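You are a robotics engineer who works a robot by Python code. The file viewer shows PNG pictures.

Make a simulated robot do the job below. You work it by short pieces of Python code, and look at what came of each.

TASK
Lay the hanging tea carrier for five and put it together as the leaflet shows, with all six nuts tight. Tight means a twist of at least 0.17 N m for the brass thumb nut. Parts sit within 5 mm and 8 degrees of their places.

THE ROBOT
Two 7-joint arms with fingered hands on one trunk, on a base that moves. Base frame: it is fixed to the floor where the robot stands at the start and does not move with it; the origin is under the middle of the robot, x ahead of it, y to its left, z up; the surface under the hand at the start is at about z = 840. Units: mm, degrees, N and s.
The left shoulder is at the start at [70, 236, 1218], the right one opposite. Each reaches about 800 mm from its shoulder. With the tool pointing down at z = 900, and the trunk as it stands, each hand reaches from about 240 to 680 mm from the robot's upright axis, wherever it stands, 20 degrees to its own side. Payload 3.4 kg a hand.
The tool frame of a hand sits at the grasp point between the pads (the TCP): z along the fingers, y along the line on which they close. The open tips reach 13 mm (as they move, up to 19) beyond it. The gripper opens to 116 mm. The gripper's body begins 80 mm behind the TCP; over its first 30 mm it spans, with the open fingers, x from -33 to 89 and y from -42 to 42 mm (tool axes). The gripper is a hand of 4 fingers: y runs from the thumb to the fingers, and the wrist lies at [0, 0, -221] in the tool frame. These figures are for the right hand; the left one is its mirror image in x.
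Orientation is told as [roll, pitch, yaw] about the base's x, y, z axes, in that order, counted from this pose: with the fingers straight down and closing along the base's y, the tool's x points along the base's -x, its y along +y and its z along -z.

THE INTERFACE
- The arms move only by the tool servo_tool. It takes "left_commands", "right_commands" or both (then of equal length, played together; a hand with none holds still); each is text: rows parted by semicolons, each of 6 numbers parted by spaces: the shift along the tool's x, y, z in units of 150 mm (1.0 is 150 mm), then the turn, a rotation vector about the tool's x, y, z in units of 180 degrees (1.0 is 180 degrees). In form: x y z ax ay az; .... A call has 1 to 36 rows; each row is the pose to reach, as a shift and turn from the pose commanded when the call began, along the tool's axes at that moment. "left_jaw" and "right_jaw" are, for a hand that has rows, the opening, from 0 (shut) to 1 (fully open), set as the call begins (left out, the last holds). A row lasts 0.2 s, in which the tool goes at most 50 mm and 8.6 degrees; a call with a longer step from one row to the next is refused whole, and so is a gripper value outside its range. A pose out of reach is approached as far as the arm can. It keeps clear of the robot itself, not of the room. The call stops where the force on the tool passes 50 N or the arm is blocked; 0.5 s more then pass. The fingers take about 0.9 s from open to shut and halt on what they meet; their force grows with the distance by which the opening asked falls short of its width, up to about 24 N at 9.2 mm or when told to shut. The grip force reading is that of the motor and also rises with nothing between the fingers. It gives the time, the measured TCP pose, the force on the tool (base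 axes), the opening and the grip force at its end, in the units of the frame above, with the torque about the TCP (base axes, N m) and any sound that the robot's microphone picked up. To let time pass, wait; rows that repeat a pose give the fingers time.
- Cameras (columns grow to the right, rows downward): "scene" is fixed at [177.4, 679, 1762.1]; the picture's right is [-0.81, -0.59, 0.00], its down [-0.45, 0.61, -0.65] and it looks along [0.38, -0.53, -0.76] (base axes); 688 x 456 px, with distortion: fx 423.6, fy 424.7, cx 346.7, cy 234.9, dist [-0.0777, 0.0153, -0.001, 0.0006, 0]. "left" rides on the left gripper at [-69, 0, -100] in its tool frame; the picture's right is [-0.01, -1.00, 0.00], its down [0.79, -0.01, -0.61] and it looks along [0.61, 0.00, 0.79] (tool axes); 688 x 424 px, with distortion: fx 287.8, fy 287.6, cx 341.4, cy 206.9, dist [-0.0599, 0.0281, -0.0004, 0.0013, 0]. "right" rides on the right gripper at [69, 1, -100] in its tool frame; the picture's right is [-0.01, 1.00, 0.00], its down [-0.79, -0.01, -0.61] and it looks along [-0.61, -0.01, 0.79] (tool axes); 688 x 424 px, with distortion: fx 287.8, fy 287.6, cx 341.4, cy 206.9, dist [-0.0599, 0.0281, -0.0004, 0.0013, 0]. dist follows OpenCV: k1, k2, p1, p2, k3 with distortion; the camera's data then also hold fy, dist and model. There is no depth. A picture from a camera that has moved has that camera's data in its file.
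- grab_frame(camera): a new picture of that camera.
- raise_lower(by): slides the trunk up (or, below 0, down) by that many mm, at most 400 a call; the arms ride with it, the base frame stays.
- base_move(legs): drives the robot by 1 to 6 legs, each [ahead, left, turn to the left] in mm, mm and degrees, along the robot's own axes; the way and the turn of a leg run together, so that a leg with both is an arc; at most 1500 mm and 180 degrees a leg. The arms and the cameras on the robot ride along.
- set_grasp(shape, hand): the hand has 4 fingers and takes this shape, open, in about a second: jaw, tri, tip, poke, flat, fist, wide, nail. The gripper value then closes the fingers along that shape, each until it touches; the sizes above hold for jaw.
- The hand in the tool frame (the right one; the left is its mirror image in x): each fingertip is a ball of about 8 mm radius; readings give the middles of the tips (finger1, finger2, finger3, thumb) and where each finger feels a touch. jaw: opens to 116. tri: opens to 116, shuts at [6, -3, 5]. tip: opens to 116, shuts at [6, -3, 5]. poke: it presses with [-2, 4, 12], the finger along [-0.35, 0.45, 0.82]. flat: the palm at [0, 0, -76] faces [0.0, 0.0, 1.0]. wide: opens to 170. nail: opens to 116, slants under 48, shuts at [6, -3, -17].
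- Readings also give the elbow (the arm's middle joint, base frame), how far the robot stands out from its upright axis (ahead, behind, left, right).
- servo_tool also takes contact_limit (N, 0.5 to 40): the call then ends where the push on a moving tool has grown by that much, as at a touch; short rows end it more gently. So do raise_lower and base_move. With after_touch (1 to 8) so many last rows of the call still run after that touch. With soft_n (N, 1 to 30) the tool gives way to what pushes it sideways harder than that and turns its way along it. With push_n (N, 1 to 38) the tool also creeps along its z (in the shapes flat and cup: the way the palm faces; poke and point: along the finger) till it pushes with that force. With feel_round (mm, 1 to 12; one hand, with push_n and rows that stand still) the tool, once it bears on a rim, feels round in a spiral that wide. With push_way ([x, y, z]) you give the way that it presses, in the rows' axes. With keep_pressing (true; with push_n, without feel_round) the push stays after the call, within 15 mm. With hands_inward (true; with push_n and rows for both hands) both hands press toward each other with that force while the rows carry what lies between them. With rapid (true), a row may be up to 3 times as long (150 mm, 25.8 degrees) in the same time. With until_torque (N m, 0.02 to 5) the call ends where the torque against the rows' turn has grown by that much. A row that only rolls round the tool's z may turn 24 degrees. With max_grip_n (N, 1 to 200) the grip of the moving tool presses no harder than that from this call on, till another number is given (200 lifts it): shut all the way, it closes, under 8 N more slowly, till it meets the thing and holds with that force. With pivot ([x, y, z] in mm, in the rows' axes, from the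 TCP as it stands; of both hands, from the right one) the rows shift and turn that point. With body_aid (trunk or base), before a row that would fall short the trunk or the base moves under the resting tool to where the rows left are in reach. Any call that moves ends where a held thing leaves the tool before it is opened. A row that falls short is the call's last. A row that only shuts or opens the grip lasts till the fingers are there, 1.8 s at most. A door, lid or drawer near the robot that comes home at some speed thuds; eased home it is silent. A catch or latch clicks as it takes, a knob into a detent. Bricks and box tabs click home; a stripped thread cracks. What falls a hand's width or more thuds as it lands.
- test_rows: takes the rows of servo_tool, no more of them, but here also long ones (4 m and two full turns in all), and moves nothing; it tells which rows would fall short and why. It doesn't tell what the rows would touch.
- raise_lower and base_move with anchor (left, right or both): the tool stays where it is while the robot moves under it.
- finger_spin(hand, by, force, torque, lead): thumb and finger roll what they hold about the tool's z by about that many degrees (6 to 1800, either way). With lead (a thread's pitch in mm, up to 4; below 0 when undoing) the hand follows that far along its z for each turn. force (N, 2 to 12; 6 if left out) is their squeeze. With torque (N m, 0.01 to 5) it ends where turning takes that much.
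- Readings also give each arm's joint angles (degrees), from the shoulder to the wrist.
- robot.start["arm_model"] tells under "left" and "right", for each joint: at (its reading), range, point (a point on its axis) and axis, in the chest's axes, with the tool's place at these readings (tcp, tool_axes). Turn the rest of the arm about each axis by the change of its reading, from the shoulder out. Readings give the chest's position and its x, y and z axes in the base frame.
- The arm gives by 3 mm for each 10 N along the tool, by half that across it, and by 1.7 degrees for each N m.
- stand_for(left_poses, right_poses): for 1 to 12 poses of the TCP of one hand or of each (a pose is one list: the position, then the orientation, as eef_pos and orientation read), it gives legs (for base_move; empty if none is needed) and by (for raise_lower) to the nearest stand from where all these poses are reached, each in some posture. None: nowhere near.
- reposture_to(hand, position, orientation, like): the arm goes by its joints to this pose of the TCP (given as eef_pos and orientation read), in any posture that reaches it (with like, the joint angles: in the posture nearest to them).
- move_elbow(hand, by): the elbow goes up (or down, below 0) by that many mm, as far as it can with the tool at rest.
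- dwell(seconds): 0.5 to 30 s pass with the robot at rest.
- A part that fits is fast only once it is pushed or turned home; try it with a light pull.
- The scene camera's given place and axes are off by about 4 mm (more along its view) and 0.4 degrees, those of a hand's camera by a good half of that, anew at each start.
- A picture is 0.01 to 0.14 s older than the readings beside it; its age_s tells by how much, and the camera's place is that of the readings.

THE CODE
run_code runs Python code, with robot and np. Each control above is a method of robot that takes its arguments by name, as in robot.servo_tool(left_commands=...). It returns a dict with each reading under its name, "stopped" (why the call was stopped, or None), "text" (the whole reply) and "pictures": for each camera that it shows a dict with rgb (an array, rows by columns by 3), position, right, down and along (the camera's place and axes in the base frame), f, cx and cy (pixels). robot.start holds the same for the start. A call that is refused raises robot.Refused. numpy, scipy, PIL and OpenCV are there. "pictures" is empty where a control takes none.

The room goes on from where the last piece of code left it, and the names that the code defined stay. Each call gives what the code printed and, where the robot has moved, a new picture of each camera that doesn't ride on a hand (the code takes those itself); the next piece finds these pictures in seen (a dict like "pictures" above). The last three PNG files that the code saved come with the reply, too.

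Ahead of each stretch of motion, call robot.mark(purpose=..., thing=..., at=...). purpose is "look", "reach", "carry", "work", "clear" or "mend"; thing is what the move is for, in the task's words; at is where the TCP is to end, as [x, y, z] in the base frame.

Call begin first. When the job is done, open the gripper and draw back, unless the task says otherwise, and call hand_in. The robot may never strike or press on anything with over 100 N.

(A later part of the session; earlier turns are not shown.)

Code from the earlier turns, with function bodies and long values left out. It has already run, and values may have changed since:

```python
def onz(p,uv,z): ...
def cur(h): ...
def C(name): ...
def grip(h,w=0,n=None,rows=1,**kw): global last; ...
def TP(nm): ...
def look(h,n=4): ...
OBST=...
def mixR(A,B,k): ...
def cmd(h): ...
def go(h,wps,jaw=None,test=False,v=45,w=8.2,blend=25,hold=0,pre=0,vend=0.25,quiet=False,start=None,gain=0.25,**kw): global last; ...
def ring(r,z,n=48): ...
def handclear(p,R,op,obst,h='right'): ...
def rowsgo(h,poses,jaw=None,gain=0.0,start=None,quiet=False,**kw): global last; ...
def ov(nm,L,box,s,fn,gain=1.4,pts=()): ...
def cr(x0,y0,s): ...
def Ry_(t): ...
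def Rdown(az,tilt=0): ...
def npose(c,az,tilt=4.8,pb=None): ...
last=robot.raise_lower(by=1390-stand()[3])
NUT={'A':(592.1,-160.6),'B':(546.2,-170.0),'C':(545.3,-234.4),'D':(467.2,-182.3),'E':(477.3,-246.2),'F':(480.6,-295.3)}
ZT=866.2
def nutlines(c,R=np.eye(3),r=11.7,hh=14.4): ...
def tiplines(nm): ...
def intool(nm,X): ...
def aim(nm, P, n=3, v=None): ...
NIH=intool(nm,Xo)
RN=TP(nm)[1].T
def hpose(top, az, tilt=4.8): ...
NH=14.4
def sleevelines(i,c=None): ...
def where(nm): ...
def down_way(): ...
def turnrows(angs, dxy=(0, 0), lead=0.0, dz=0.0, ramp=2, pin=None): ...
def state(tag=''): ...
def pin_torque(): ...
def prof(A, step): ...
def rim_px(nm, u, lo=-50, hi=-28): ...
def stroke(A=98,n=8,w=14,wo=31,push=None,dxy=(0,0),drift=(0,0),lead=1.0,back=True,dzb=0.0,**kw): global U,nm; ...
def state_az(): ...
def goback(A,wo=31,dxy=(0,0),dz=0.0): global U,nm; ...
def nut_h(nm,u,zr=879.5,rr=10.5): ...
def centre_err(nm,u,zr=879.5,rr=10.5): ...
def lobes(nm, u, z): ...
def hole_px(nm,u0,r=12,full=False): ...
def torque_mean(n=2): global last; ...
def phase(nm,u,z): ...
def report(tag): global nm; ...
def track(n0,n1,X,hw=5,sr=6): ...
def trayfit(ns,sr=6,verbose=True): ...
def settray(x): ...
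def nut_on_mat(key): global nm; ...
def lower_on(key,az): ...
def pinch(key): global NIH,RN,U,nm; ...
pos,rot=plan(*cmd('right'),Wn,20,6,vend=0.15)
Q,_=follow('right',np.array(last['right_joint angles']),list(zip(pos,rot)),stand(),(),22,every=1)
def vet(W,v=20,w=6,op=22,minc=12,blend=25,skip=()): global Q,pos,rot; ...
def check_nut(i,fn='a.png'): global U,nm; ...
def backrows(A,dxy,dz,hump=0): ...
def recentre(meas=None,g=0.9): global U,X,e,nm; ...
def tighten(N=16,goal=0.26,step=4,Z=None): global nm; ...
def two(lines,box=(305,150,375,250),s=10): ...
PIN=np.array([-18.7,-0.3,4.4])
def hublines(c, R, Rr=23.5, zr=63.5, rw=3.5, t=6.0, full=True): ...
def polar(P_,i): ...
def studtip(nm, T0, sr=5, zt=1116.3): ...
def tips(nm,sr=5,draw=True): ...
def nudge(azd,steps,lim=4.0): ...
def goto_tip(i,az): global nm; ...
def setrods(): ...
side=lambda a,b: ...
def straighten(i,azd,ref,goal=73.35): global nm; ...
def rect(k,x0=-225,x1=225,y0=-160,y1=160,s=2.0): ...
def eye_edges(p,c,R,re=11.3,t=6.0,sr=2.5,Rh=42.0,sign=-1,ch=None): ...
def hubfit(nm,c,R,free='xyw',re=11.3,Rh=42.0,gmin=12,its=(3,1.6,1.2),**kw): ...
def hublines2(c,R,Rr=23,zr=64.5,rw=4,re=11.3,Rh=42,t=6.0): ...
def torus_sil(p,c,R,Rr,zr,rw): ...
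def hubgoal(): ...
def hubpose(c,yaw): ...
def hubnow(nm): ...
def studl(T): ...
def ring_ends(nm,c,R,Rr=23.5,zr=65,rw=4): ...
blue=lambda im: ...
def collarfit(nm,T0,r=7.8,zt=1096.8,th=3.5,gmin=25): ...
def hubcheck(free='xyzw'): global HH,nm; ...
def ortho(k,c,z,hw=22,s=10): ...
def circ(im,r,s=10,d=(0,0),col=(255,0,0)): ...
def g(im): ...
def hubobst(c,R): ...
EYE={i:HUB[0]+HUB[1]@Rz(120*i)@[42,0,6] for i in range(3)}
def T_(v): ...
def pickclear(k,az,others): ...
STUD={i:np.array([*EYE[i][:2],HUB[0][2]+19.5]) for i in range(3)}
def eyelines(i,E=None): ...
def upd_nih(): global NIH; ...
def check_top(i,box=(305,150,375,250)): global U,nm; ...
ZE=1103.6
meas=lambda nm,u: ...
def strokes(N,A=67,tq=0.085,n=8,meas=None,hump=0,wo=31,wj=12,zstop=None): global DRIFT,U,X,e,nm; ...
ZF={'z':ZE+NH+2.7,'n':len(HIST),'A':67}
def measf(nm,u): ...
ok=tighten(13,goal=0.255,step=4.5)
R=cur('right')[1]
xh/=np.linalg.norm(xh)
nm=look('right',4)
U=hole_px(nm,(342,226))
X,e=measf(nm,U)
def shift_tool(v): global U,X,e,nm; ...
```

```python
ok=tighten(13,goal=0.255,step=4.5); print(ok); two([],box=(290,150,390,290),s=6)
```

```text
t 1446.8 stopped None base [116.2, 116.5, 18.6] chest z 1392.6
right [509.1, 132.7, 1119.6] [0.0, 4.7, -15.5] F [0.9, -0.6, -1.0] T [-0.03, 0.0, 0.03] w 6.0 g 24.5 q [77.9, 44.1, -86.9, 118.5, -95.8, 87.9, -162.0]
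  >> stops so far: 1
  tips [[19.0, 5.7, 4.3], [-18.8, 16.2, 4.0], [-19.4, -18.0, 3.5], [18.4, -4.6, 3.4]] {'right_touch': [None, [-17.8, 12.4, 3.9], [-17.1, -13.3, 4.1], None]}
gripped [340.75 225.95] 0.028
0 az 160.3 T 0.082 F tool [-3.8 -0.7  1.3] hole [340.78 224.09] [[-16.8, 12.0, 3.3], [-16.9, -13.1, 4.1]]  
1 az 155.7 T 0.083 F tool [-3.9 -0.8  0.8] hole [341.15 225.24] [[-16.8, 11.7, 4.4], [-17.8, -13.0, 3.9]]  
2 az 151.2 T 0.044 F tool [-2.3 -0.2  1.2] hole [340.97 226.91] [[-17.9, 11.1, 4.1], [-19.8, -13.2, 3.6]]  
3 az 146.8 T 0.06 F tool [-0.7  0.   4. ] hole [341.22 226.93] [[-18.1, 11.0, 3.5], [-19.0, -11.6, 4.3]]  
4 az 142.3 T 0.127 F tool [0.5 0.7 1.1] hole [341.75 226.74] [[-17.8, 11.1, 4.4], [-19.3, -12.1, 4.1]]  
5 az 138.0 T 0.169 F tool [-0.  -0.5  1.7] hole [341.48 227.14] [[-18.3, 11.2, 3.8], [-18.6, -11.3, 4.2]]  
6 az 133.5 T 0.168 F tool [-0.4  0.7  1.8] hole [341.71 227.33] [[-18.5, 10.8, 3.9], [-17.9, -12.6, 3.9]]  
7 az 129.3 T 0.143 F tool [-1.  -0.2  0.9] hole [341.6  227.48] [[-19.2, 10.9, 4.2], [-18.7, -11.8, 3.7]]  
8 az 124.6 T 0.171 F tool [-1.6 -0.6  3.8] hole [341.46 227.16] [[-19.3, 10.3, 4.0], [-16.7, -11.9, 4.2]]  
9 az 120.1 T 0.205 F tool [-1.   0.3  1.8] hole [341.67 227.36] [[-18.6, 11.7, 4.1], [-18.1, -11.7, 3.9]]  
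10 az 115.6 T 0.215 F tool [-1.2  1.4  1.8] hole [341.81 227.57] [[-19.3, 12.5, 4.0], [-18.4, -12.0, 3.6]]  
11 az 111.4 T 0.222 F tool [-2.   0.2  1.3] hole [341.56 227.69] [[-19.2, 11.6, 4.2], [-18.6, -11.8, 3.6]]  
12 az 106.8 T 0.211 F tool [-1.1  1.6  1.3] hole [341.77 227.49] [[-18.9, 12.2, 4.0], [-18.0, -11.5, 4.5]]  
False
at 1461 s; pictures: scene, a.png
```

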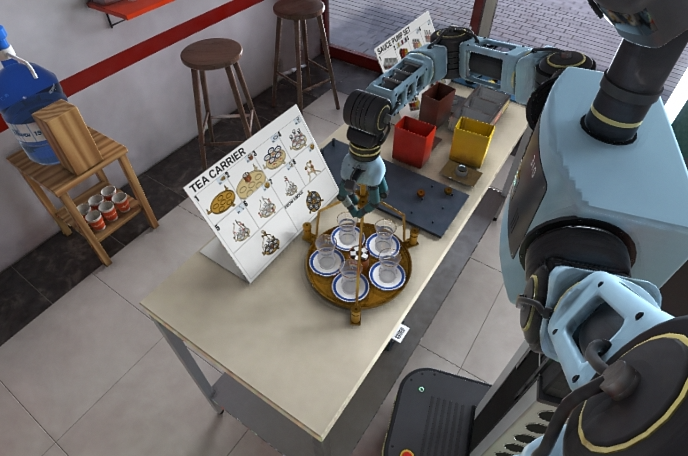

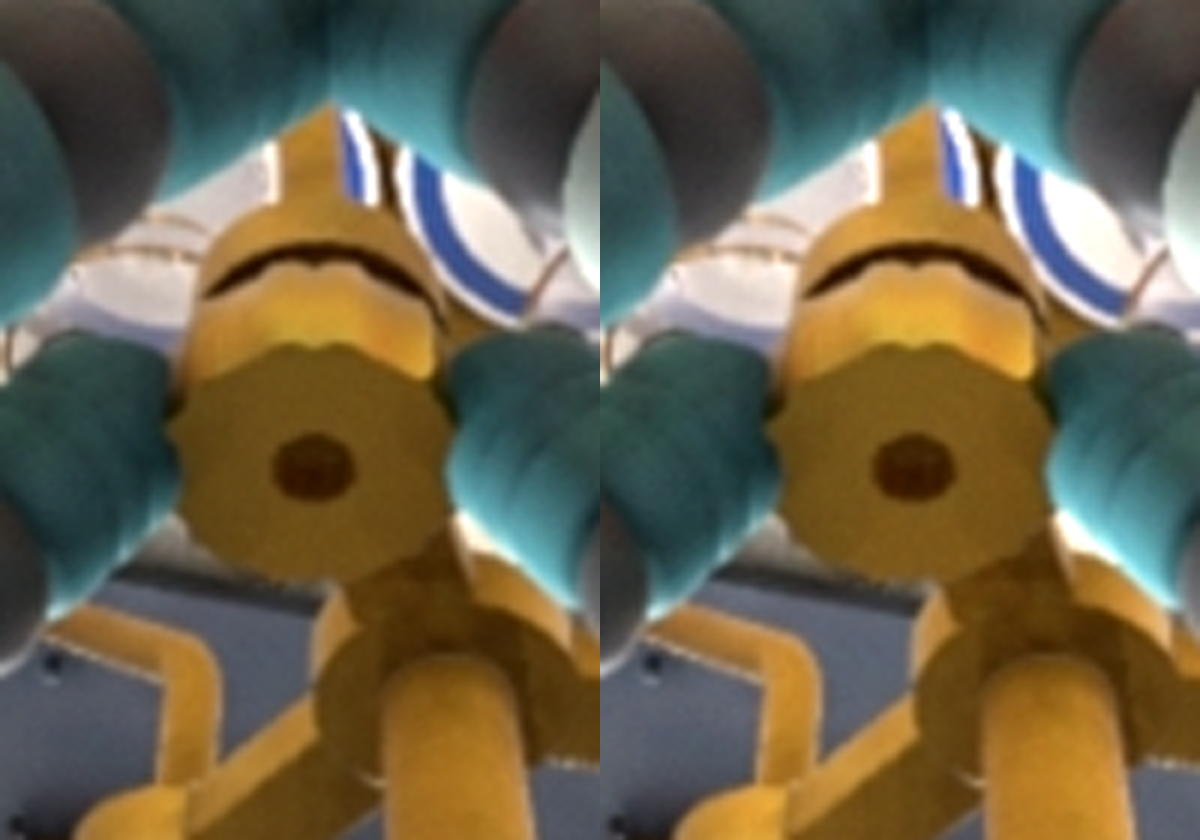

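```python
def tighten_more(N,step=4.3,goal=0.25):
    global nm
    for k in range(N):
        rowsgo('right',turnrows([0.6*step,step,step,step],lead=1.0),quiet=True); Ts=torque_mean(2 if k==N-1 else 1); nm=look('right',1); u=hole_px(nm,(341.5,227)); R=cur('right')[1]; F=np.array(last.get('right_mean force') or last['right_ft_force'])
        print(k,'az',round(state_az(),1),'T',Ts.round(3),'F tool',(R.T@F).round(1),'hole',u,[t for t in (last.get('right_touch') or []) if t],last['stopped'] or '',last.get('sound',''))
        if Ts.mean()>goal: break
tighten_more(2)
```

```text
0 az 102.2 T [0.27 0.23] F tool [-0.6  2.5  0.7] hole [342.04 227.66] [[-19.0, 12.0, 3.8], [-18.3, -11.4, 4.0]]
at 1463 s; pictures: scene
```

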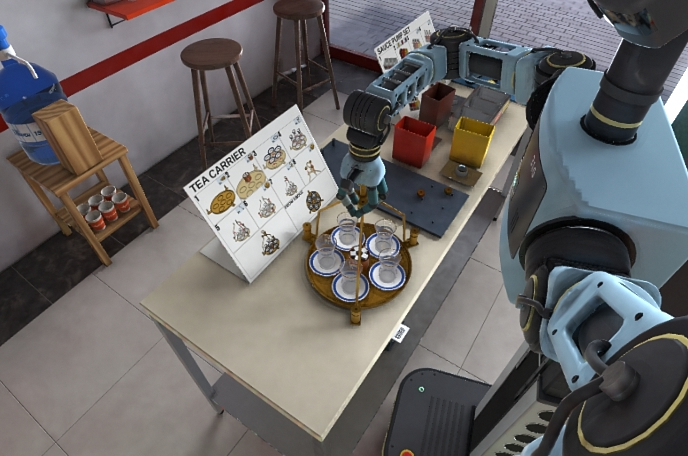

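```python
OBST['n1']=np.vstack([np.array([528.3,128,ZE+z_])+ring(12,0)[::3] for z_ in (6,11,16)])
az=-12; P=npose((*NUT['C'],ZT+14),az); p0,R0=cmd('right'); c0=p0+R0@PIN
Ra=Rdown(108,4.8)
Wn=[(c0+[-3,6,24]-Ra@PIN,Ra),(c0+[-8,16,100]-R0@PIN,R0),(np.array([560,20,1240.]),mixR(R0,P[1],0.25)),(np.array([575,-130,1165.]),mixR(R0,P[1],0.55)),(P[0]+[0,12,130],mixR(R0,P[1],0.93)),(P[0]+[0,0,45],P[1]),P]
print(vet(Wn,v=38,w=8,op=33,minc=2,blend=22,skip=('n1','plate','P1'))); print(Q[::3].round()); print([handclear(p_,R_,33,{k:OBST[k] for k in ('hub','n1','P0','P2')})[0] for p_,R_ in zip(pos,rot)])
```

```text
23 rows; nearest [((12, 'hub', 'prox'), 0), ((13, 'hub', 'dist'), 1), ((21, 'hub', 'dist'), 2)] q end [  54.   83. -107.   95. -110.   35.  -34.] margin 15.0 every row is in reach
True
[[  75.   44.  -84.  119. -101.   87. -100.]
 [  82.   40.  -78.  118.  -91.   94.  -98.]
 [  84.   56.  -73.  124.  -85.   98.  -89.]
 [  81.   78.  -72.  128.  -86.   94.  -85.]
 [  75.   96.  -77.  128.  -90.   83.  -81.]
 [  68.  103.  -86.  125.  -98.   69.  -66.]
 [  62.  101.  -96.  116. -105.   54.  -47.]
 [  55.   87. -106.  100. -110.   38.  -35.]]
[(2, 'n1', 'dist'), (13, 'hub', 'dist'), (21, 'hub', 'dist'), (29, 'hub', 'dist'), (21, 'hub', 'dist'), (31, 'hub', 'dist'), (40, 'hub', 'dist'), (51, 'hub', 'dist'), (64, 'hub', 'dist'), (86, 'hub', 'dist'), (110, 'hub', 'prox'), (131, 'hub', 'prox'), (146, 'hub', 'prox'), (160, 'P2', 'prox'), (170, 'P2', 'prox'), (174, 'P2', 'dist'), (171, 'P2', 'prox'), (169, 'P2', 'prox'), (163, 'P2', 'prox'), (161, 'P2', 'dist'), (146, 'P2', 'prox'), (138, 'P2', 'prox'), (137, 'P2', 'prox')]
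at 1463 s; pictures: scene
```

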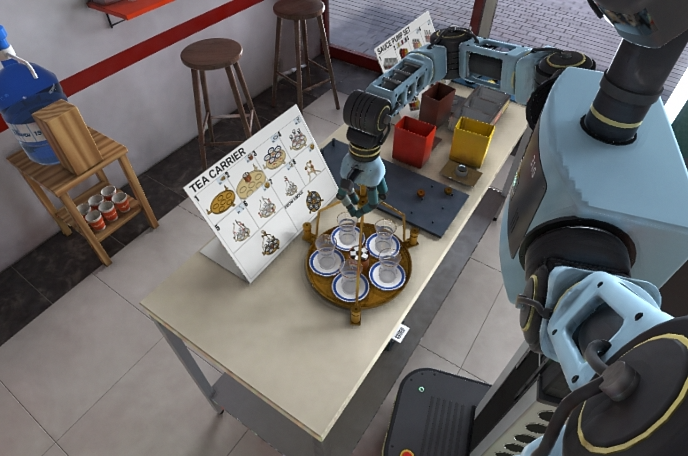

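```python
robot.mark(purpose='reach',thing='brass thumb nut',at=(P[0]-[0,0,19]).round().tolist())
rowsgo('right',[(p0,R0)]*2+list(zip(pos,rot))+[(pos[-1],rot[-1])],jaw=33)
Xo,u=nut_on_mat('C'); ov(nm,nutlines(Xo,r=12,hh=10),(240,100,450,280),4,'a.png',1.6)
```

```text
t 1469.2 stopped None base [116.2, 116.5, 18.6] chest z 1395.1
right [563.3, -238.9, 884.0] [-0.1, 4.7, 167.8] F [0.6, -0.6, 0.5] T [0.01, -0.02, 0.0] w 33.3 g 0.0 q [52.5, 82.0, -106.1, 93.8, -109.1, 34.5, -35.4]
  >> stops so far: 1
  err [-0.14 -0.64 -2.37]
R388 [340.21 210.15] [ 543.88 -234.03  866.2 ] pinch in tool [-22.3   -0.97  20.04]
at 1469 s; pictures: scene, a.png
```

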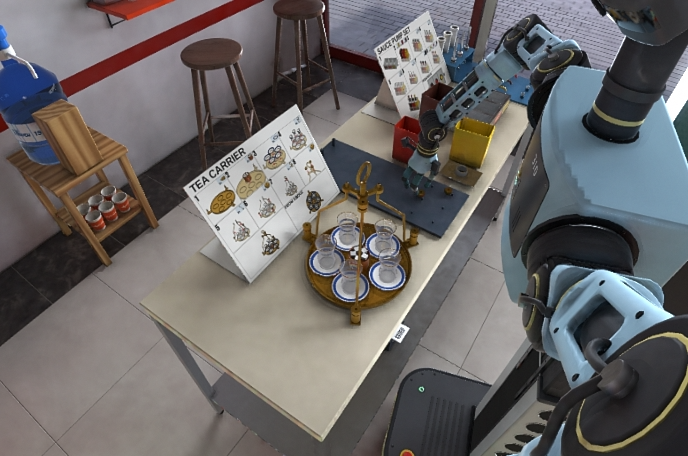

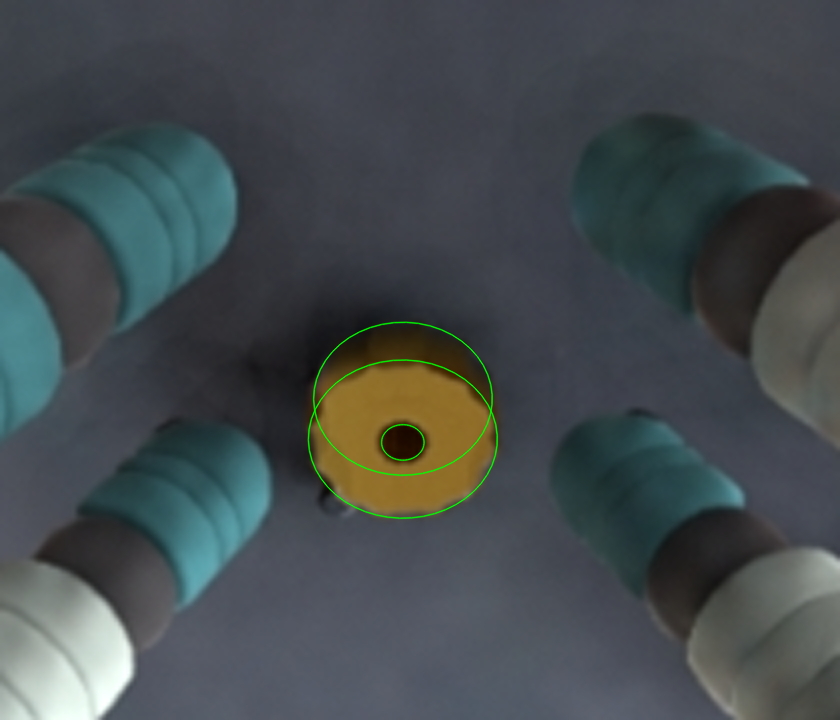

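```python
Xo,u=lower_on('C',az); t_=intool(nm,Xo-[0,0,5])-PIN; print(t_.round(2),last['right_ft_force'],last.get('right_touch'))
def pinch(key):
    global NIH,RN,U,nm
    grip('right',10,n=8,rows=3); nm=look('right'); U=hole_px(nm,(340,224)); Xo=onz(C(nm),U,ZT); NIH=intool(nm,Xo); RN=TP(nm)[1].T; print(U,'top in tool',NIH.round(2))
if abs(t_[0])<1.5 and abs(t_[1])<2.5 and abs(t_[2])<2.2 and not last['stopped']:
    pinch('C'); ov(nm,nutlines(TP(nm)[0]+TP(nm)[1]@NIH,r=12,hh=10),(240,100,450,280),4,'a.png',1.6)
```

```text
R389 [340.2  210.15] [ 543.88 -234.02  866.2 ] pinch in tool [-22.3   -0.97  20.04]
None
R390 [342.77 220.76] [ 544.54 -233.76  866.2 ] pinch in tool [-17.82   0.26   6.28]
[0.88 0.56 1.88] [-0.5, 0.4, 0.8] None
t 1476.3 stopped None base [116.2, 116.5, 18.6] chest z 1395.1
right [561.5, -236.4, 868.6] [-0.1, 4.7, 167.8] F [-0.6, 1.2, 0.2] T [-0.03, -0.02, 0.0] w 15.9 g 7.8 q [51.0, 79.7, -106.6, 91.6, -110.0, 32.7, -34.0]
  >> stops so far: 1
  tips [[19.7, 6.2, 1.0], [-19.7, 16.1, 4.4], [-19.2, -19.0, 3.9], [18.1, -9.3, 2.9]] {'right_touch': [None, [-17.1, 10.7, 5.2], [-16.5, -13.4, 3.5], None]}
[339.71 220.22] top in tool [-16.69  -1.15   0.86]
at 1478 s; pictures: scene, a.png
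```

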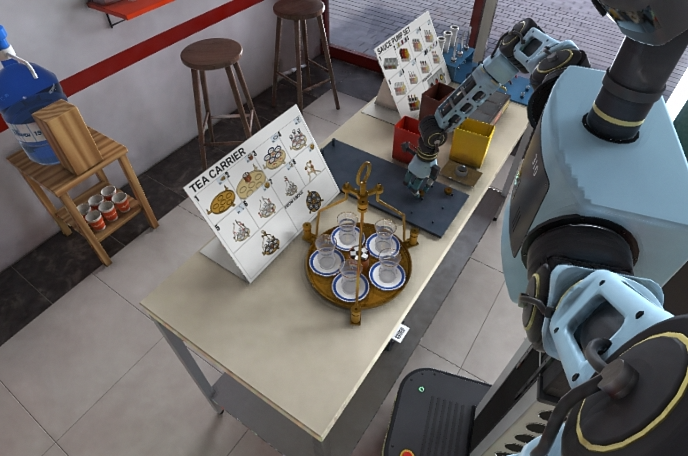

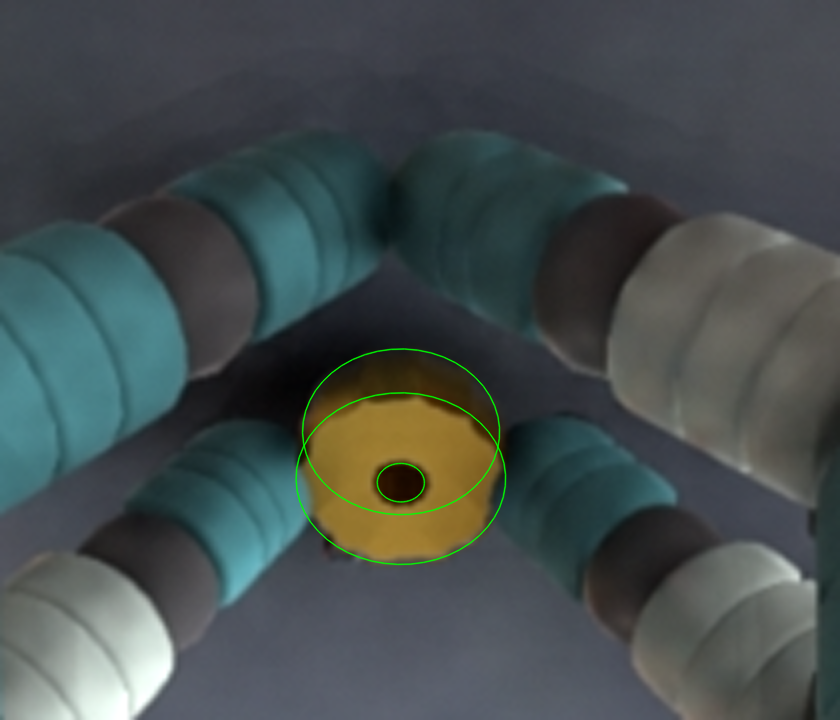

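```python
pc,Rc=cmd('right'); P_=pc+Rc@[2.5,-0.5,0]+[0,0,-0.6]
rowsgo('right',[(pc,Rc),(P_,Rc),(P_,Rc)],jaw=29,quiet=True); Xo,u=nut_on_mat('C'); t_=intool(nm,Xo-[0,0,5])-PIN; print(t_.round(2),last['right_ft_force'])
if abs(t_[0])<1.1 and abs(t_[1])<2.5 and abs(t_[2])<2.2 and not last['stopped']:
    pinch('C')
ov(nm,nutlines(onz(C(nm),hole_px(nm,(341,224)),ZT),r=12,hh=10),(240,100,450,280),4,'a.png',1.6)
```

```text
R392 [342.22 226.62] [ 544.43 -233.26  866.2 ] pinch in tool [-20.65  -0.03   5.43]
[-1.95  0.27  1.03] [0.1, -0.5, -0.4]
at 1481 s; pictures: scene, a.png
```

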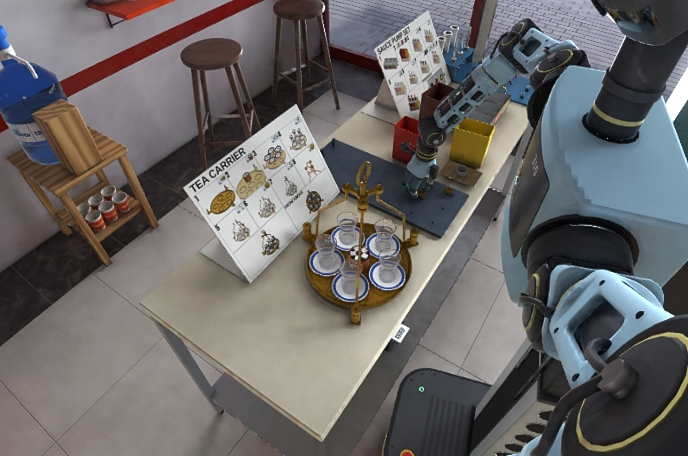

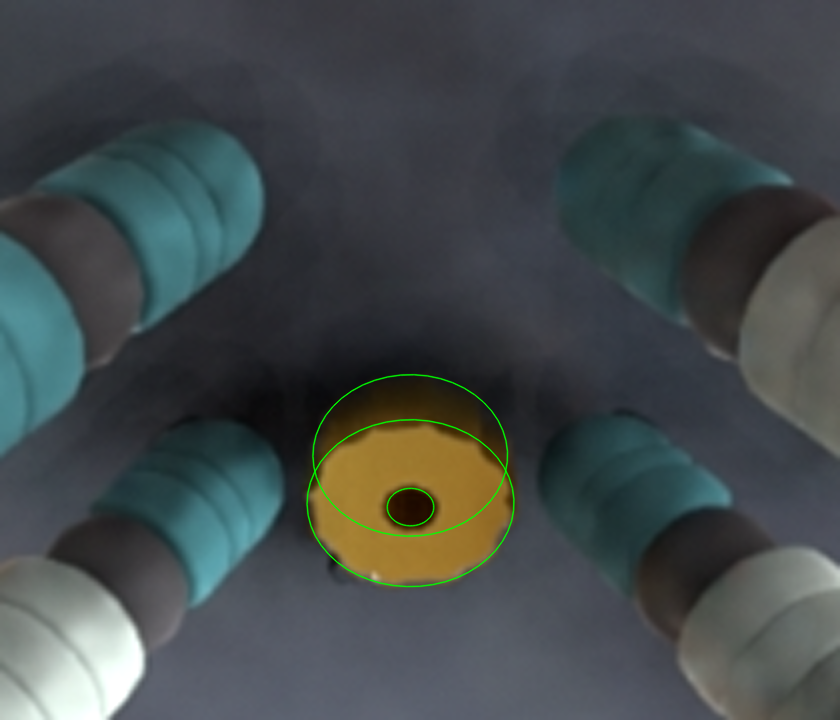

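```python
pinch('C'); ov(nm,nutlines(TP(nm)[0]+TP(nm)[1]@NIH,r=12,hh=10),(240,100,450,280),4,'a.png',1.6)
az=24; P=hpose(STUD[0]+[0.8,0.5,NH+19],az); p0,R0=cmd('right')
Wn=[(p0+[0,0,45],R0),(np.array([590,-205,1020.]),R0),(np.array([640,-80,1175.]),mixR(R0,P[1],0.4)),(P[0]+[28,-45,40],mixR(R0,P[1],0.8)),(P[0]+[8,0,22],P[1]),P]
print(vet(Wn,v=36,w=7,op=22,minc=5,blend=35)); print(Q[::3].round()); print([handclear(p_,R_,22,{k:OBST[k] for k in ('hub','P0','P2')})[0] for p_,R_ in zip(pos,rot)])
```

```text
t 1486.7 stopped None base [116.2, 116.5, 18.6] chest z 1395.1
right [564.4, -236.4, 869.3] [-0.1, 4.7, 167.8] F [0.9, -0.8, -0.3] T [0.0, -0.02, 0.02] w 16.4 g 8.0 q [51.0, 79.2, -106.5, 90.8, -109.2, 32.7, -34.7]
  >> stops so far: 1
  tips [[18.8, 5.2, 1.1], [-19.1, 18.2, 3.5], [-19.2, -17.5, 5.4], [18.2, -9.3, 1.8]] {'right_touch': [None, [-17.8, 13.7, 4.1], [-20.2, -11.8, 3.6], None]}
[342.58 227.39] top in tool [-20.54   0.12   0.25]
19 rows; nearest [((18, 'hub', 'dist'), 18), ((20, 'hub', 'dist'), 17), ((28, 'hub', 'dist'), 16)] q end [  80.   48.  -82.  109. -100.   90.  -35.] margin 22.0 every row is in reach
True
[[  51.   79. -106.   91. -109.   33.  -35.]
 [  57.   90. -102.  104. -109.   44.  -36.]
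 [  65.   94.  -93.  114. -105.   61.  -37.]
 [  73.   88.  -85.  117. -100.   77.  -38.]
 [  80.   75.  -79.  114.  -95.   90.  -38.]
 [  83.   58.  -79.  109.  -96.   93.  -36.]
 [  80.   48.  -82.  109. -100.   90.  -35.]]
[(136, 'P2', 'prox'), (144, 'P2', 'prox'), (159, 'P2', 'prox'), (158, 'P2', 'prox'), (162, 'P2', 'prox'), (166, 'P2', 'prox'), (165, 'P2', 'prox'), (154, 'P2', 'prox'), (144, 'hub', 'prox'), (127, 'hub', 'prox'), (115, 'hub', 'prox'), (98, 'hub', 'prox'), (76, 'hub', 'prox'), (61, 'hub', 'prox'), (52, 'hub', 'dist'), (40, 'hub', 'dist'), (28, 'hub', 'dist'), (20, 'hub', 'dist'), (18, 'hub', 'dist')]
at 1490 s; pictures: scene, a.png
```

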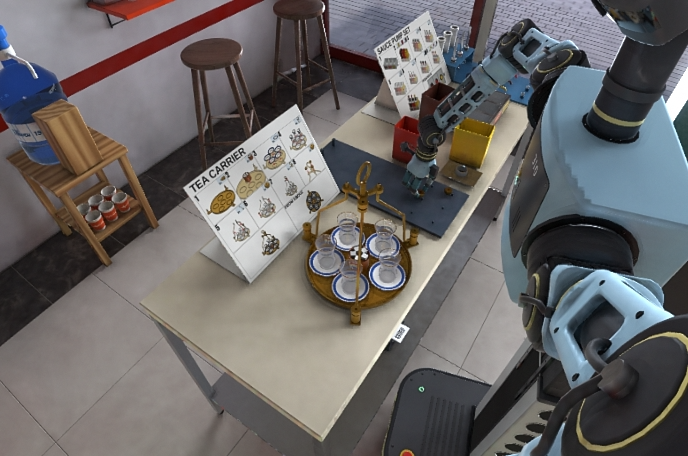

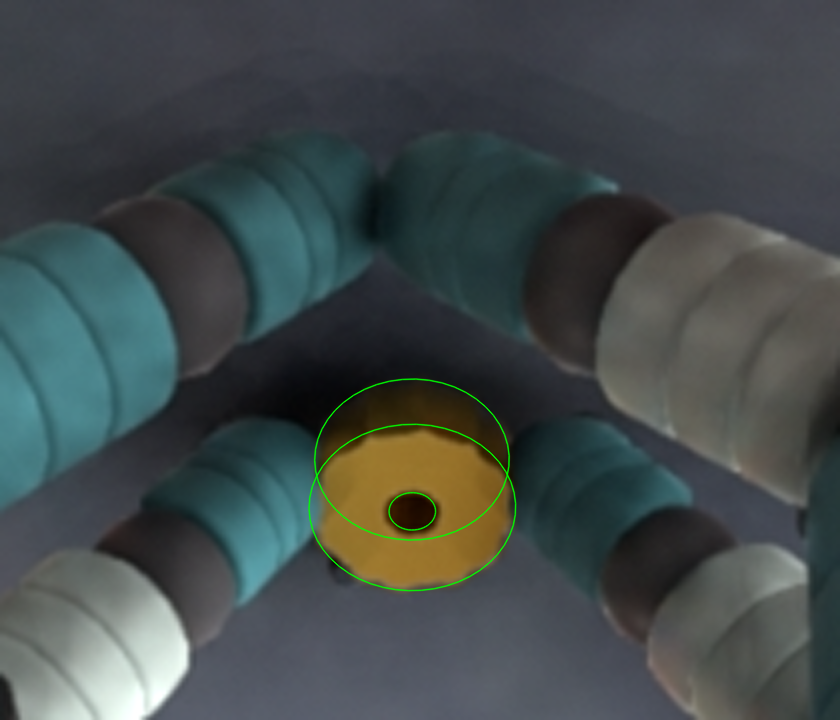

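```python
robot.mark(purpose='carry',thing='brass thumb nut',at=(P[0]-[0,0,26]).round().tolist())
rowsgo('right',list(zip(pos,rot))+[(pos[-1],rot[-1])]); print(last.get('right_touch'))
nm=look('right',6); U=hole_px(nm,U); upd_nih(); print(U,NIH,(where(nm)[0]-STUD[0]).round(1))
p_,R_=TP(nm); two(nutlines(p_+R_@NIH,R_@RN,r=12,hh=10)+eyelines(0),box=(305,140,375,250))
```

```text
t 1495.3 stopped None base [116.2, 116.5, 18.6] chest z 1393.8
right [612.0, 102.6, 1153.1] [-0.3, 4.7, -156.2] F [0.5, -0.1, -0.1] T [-0.01, 0.02, -0.04] w 16.3 g 7.7 q [81.1, 48.7, -83.1, 108.9, -99.3, 88.9, -35.6]
  >> stops so far: 1
  err [ 0.52 -1.22  0.65]
[None, [-18.4, 13.1, 4.3], [-20.2, -10.4, 4.4], None]
[343.18 226.98] [-20.29   0.41   0.25] [ 2.5 -1.5 19.3]
at 1497 s; pictures: scene, a.png
```

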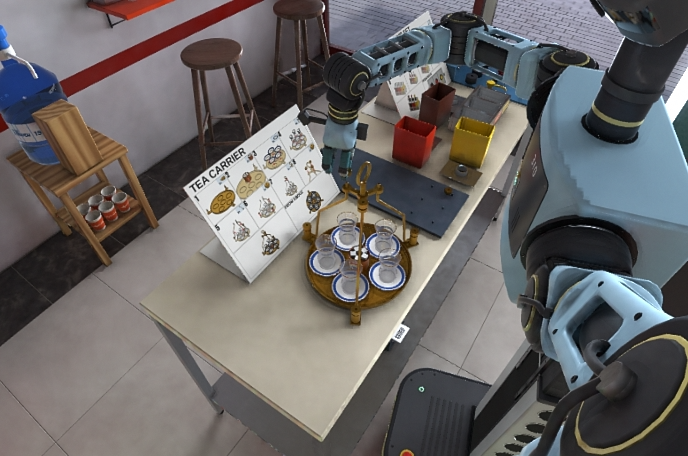

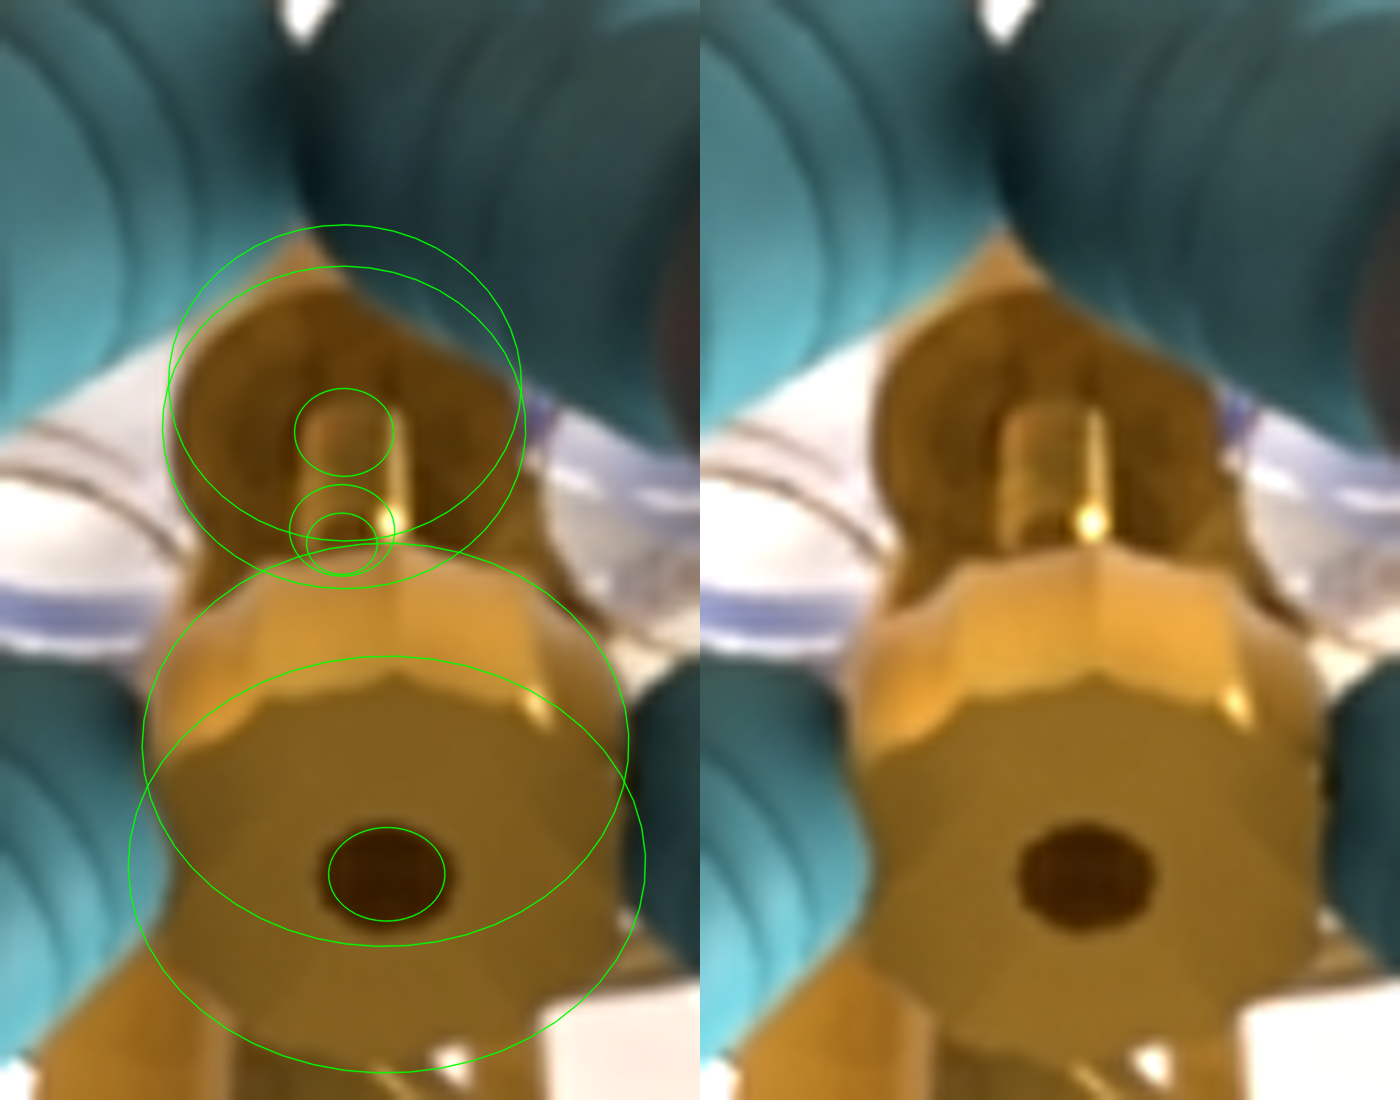

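```python
f=cr(305,140,10); p=C(nm); Eb=onz(p,f(357,443),ZE); Ee=onz(p,f(348,446),ZE); print(Eb,Ee,EYE[0])
STUD[0]=Eb+[0,0,13.5]; EYE[0]=Ee
go('right',[aim(nm,hpose(STUD[0]+[0,0,NH+4],az))],v=5,gain=0,contact_limit=2.5); print(last.get('right_touch'))
off=check_top(0)
```

```text
[ 591.7    93.85 1103.6 ] [ 591.3    94.28 1103.6 ] [ 592.05   94.89 1103.58]
t 1500.8 stopped None base [116.2, 116.5, 18.6] chest z 1393.8
right [610.3, 103.5, 1137.4] [0.3, 4.9, -156.1] F [-0.8, 0.3, 0.3] T [0.01, -0.01, -0.03] w 16.3 g 7.9 q [79.6, 48.4, -84.3, 109.2, -101.3, 87.6, -34.9]
  >> stops so far: 1
  err [ 1.67 -0.89  0.21]
[None, [-18.1, 13.4, 4.2], [-19.7, -11.0, 4.3], None]
R395 [343.19 227.01] offset [0.57 0.41 3.38] F [-0.8, 0.3, 0.3] None None
at 1502 s; pictures: scene, a.png
```

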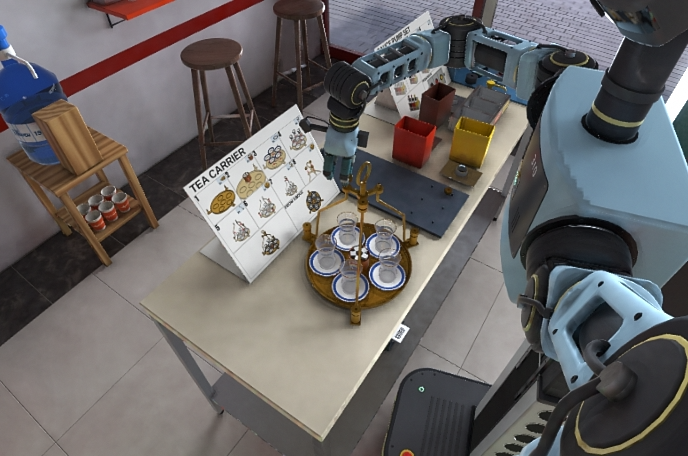

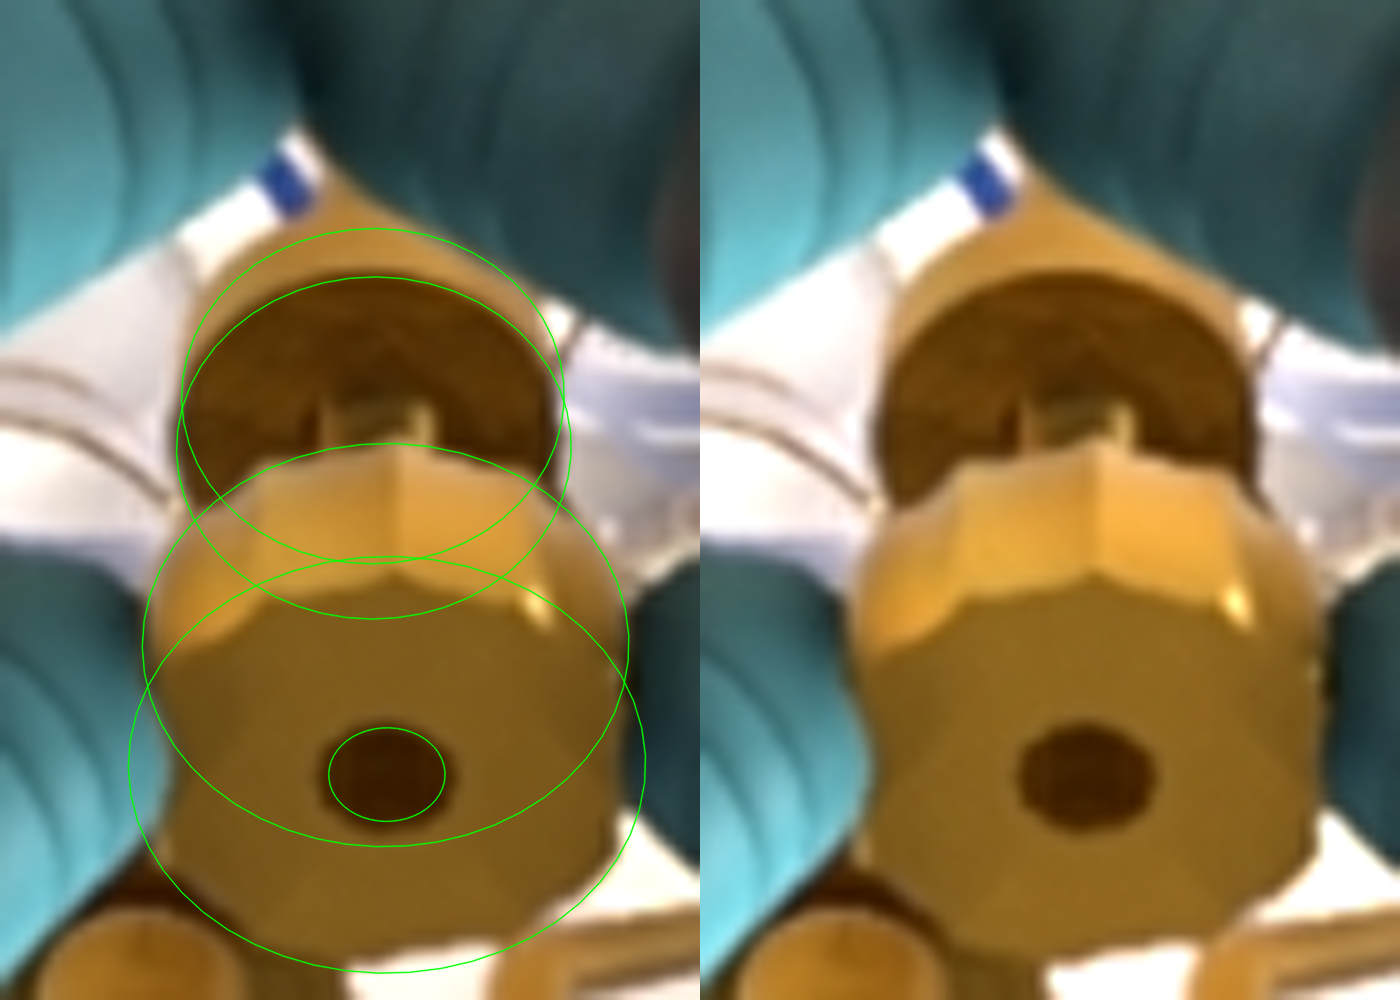

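```python
STUD[0]=STUD[0]+[0.37,0.77,0]; EYE[0]=EYE[0]+[0.37,0.77,0]; off=where(nm)[0]-STUD[0]; print(off.round(2))
pc,Rc=cmd('right'); rows=[(pc-np.array([*off[:2],0])-[0,0,z_],Rc) for z_ in (1,2,3,4,5,6,7,8,9,9.8)]
rowsgo('right',rows+rows[-1:],contact_limit=2.5); print(last.get('right_touch')); off=check_top(0)
```

```text
[ 0.2  -0.36  3.38]
t 1506.5 stopped None base [116.2, 116.5, 18.6] chest z 1393.8
right [608.9, 103.3, 1127.1] [0.3, 4.9, -156.1] F [0.4, 0.2, 0.2] T [0.02, -0.03, 0.02] w 16.3 g 7.7 q [78.6, 48.3, -84.9, 108.9, -102.4, 86.5, -34.9]
  >> stops so far: 1
  err [ 0.47 -1.45 -0.29]
[None, [-18.1, 13.4, 3.9], [-19.8, -10.8, 4.5], None]
R396 [343.14 226.95] offset [-0.32 -0.57 -7.09] F [0.4, 0.2, 0.2] None None
at 1508 s; pictures: scene, a.png
```

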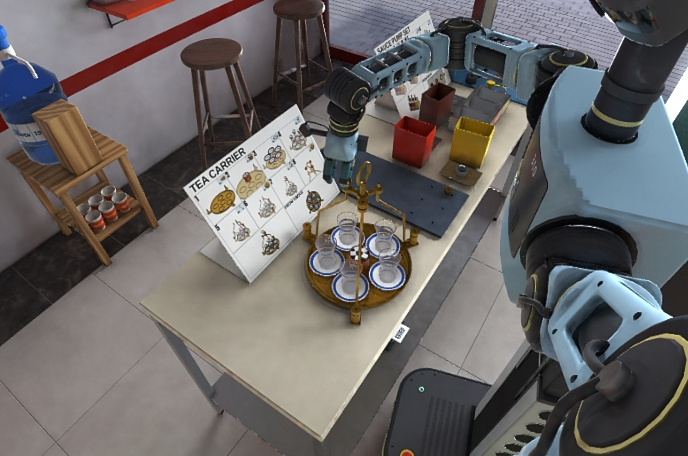

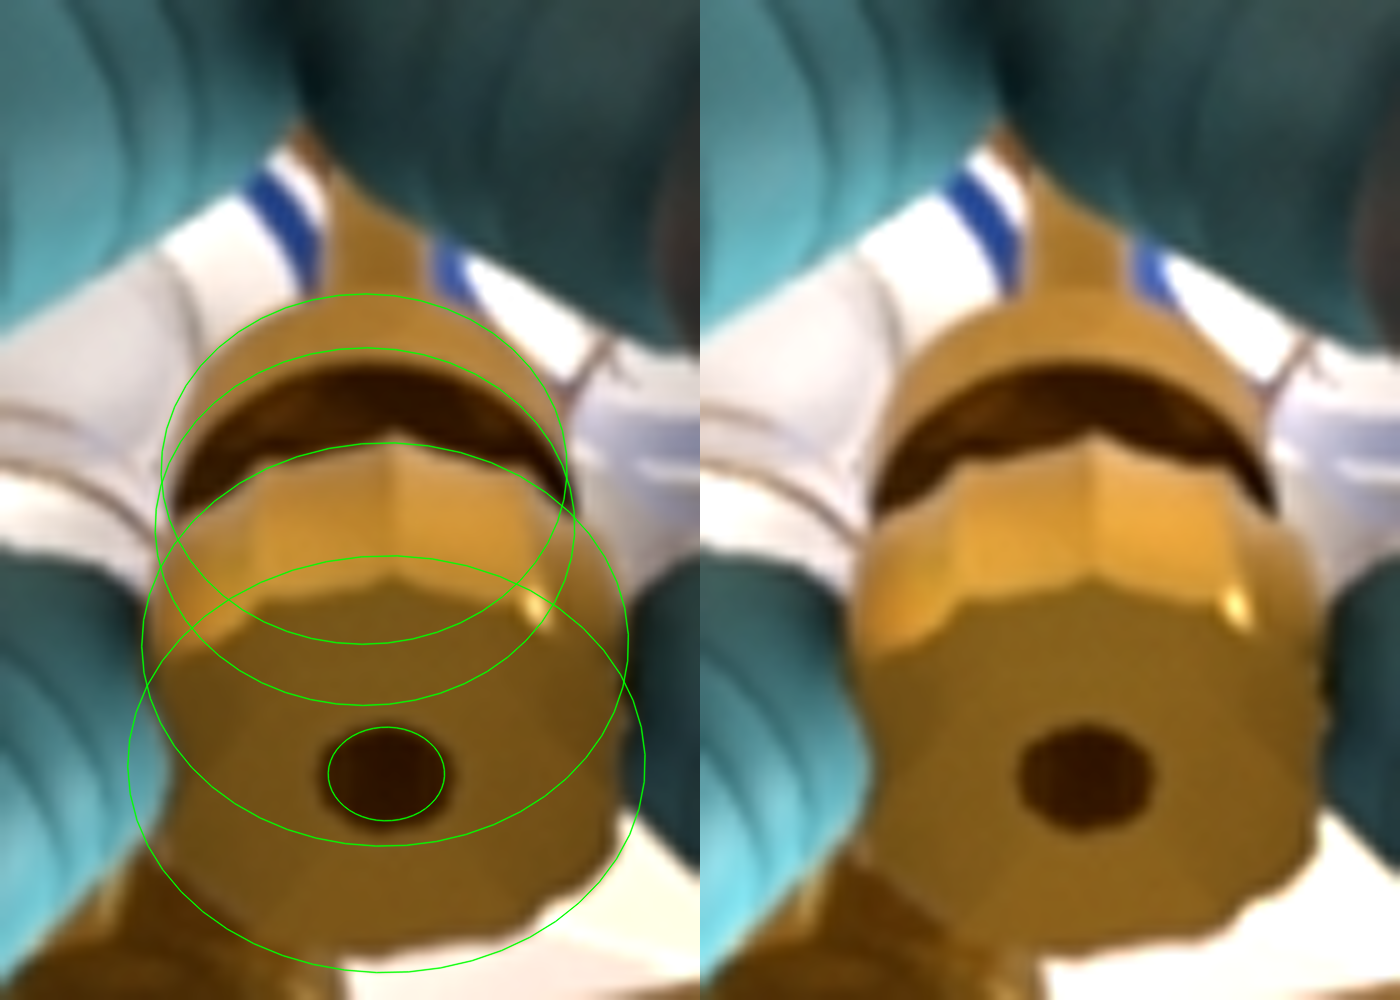

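```python
robot.mark(purpose='work',thing='brass thumb nut: screw it onto the arm\'s top stud',at=(cmd('right')[0]-[0,0,5]).round().tolist())
rows=turnrows([0,0,0]+prof(49.4,8.3)); rows+=rows[-1:]*2
rowsgo('right',rows,push_n=2.5,push_way=down_way(),quiet=True); state()
nm=look('right',1); U=hole_px(nm,U); X,e=meas(nm,U); print(U,X.round(2),e.round(2),'gap',round(X[2]-NH-ZE,2))
if 5<X[2]-NH-ZE<7.8 and not last['stopped']:
    DRIFT=np.zeros(2); HIST=[]
    rowsgo('right',backrows(56,0.6*e[:2],0.3+0.5*e[2]),jaw=31,rapid=True,quiet=True); state(); nm=look('right',2); U=hole_px(nm,U); X,e=meas(nm,U); print(U,X.round(2),e.round(2),'gap',round(X[2]-NH-ZE,2),phase(nm,U,X[2])[2])
    if np.linalg.norm(e)<4 and not last['stopped']: strokes(3,56,meas=meas,wj=10)
two(nutlines(X,r=12,hh=10),box=(230,150,450,400),s=3)
```

```text
t 1510.8 pin [ 593.2   95.9 1118.3] az 334.7 F [2.2, -0.9, 2.7] mean [1.42, -0.17, 2.83] T [0.05, 0.04, -0.03] g 7.7 w 16.3 [[-17.7, 12.9, 3.8], [-19.0, -11.5, 3.9]] |  
[343.67 227.31] [ 592.02   94.96 1123.44] [-1.23 -0.44  0.61] gap 5.44
 t 1514.4 pin [ 592.3   95.7 1120.4] az 30.7 F [0.0, 0.4, 0.9] mean None T [0.0, 0.02, 0.0] g 0.1 w 31.2 [] |  
[342.42 224.8 ] [ 592.01   94.45 1123.09] [-0.9  -0.92 -1.77] gap 5.09 (12, np.float64(0.18), np.float64(6.1))
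t 1524.7 F [ 0.4  0.1 -0.2] T 0.015 g 8.2 2 end hole [342.5 224.3] | nut [ 591.44   94.39 1122.95] gap 4.95 ph 17.3 err [-0.6 -0.5  0.3] az 334.7 30.5 drift [0.1 0. ]  
t 1534.3 F [-1.3  1.8 -0.3] T 0.049 g 8.3 2 end hole [341.5 225.7] | nut [ 592.97   94.92 1122.67] gap 4.67 ph 25.5 err [ 0.6 -0.6 -0.4] az 334.7 30.8 drift [-0.1  0.3]  
t 1544.1 F [ 0.8  1.5 -1.5] T 0.031 g 7.3 2 end hole [341.2 223.8] | nut [ 592.45   94.61 1123.01] gap 5.01 ph 1.4 err [-0.2 -0.6  0.9] az 334.5 30.6 drift [-0.   0.5]
at 1544 s; pictures: scene, a.png
```

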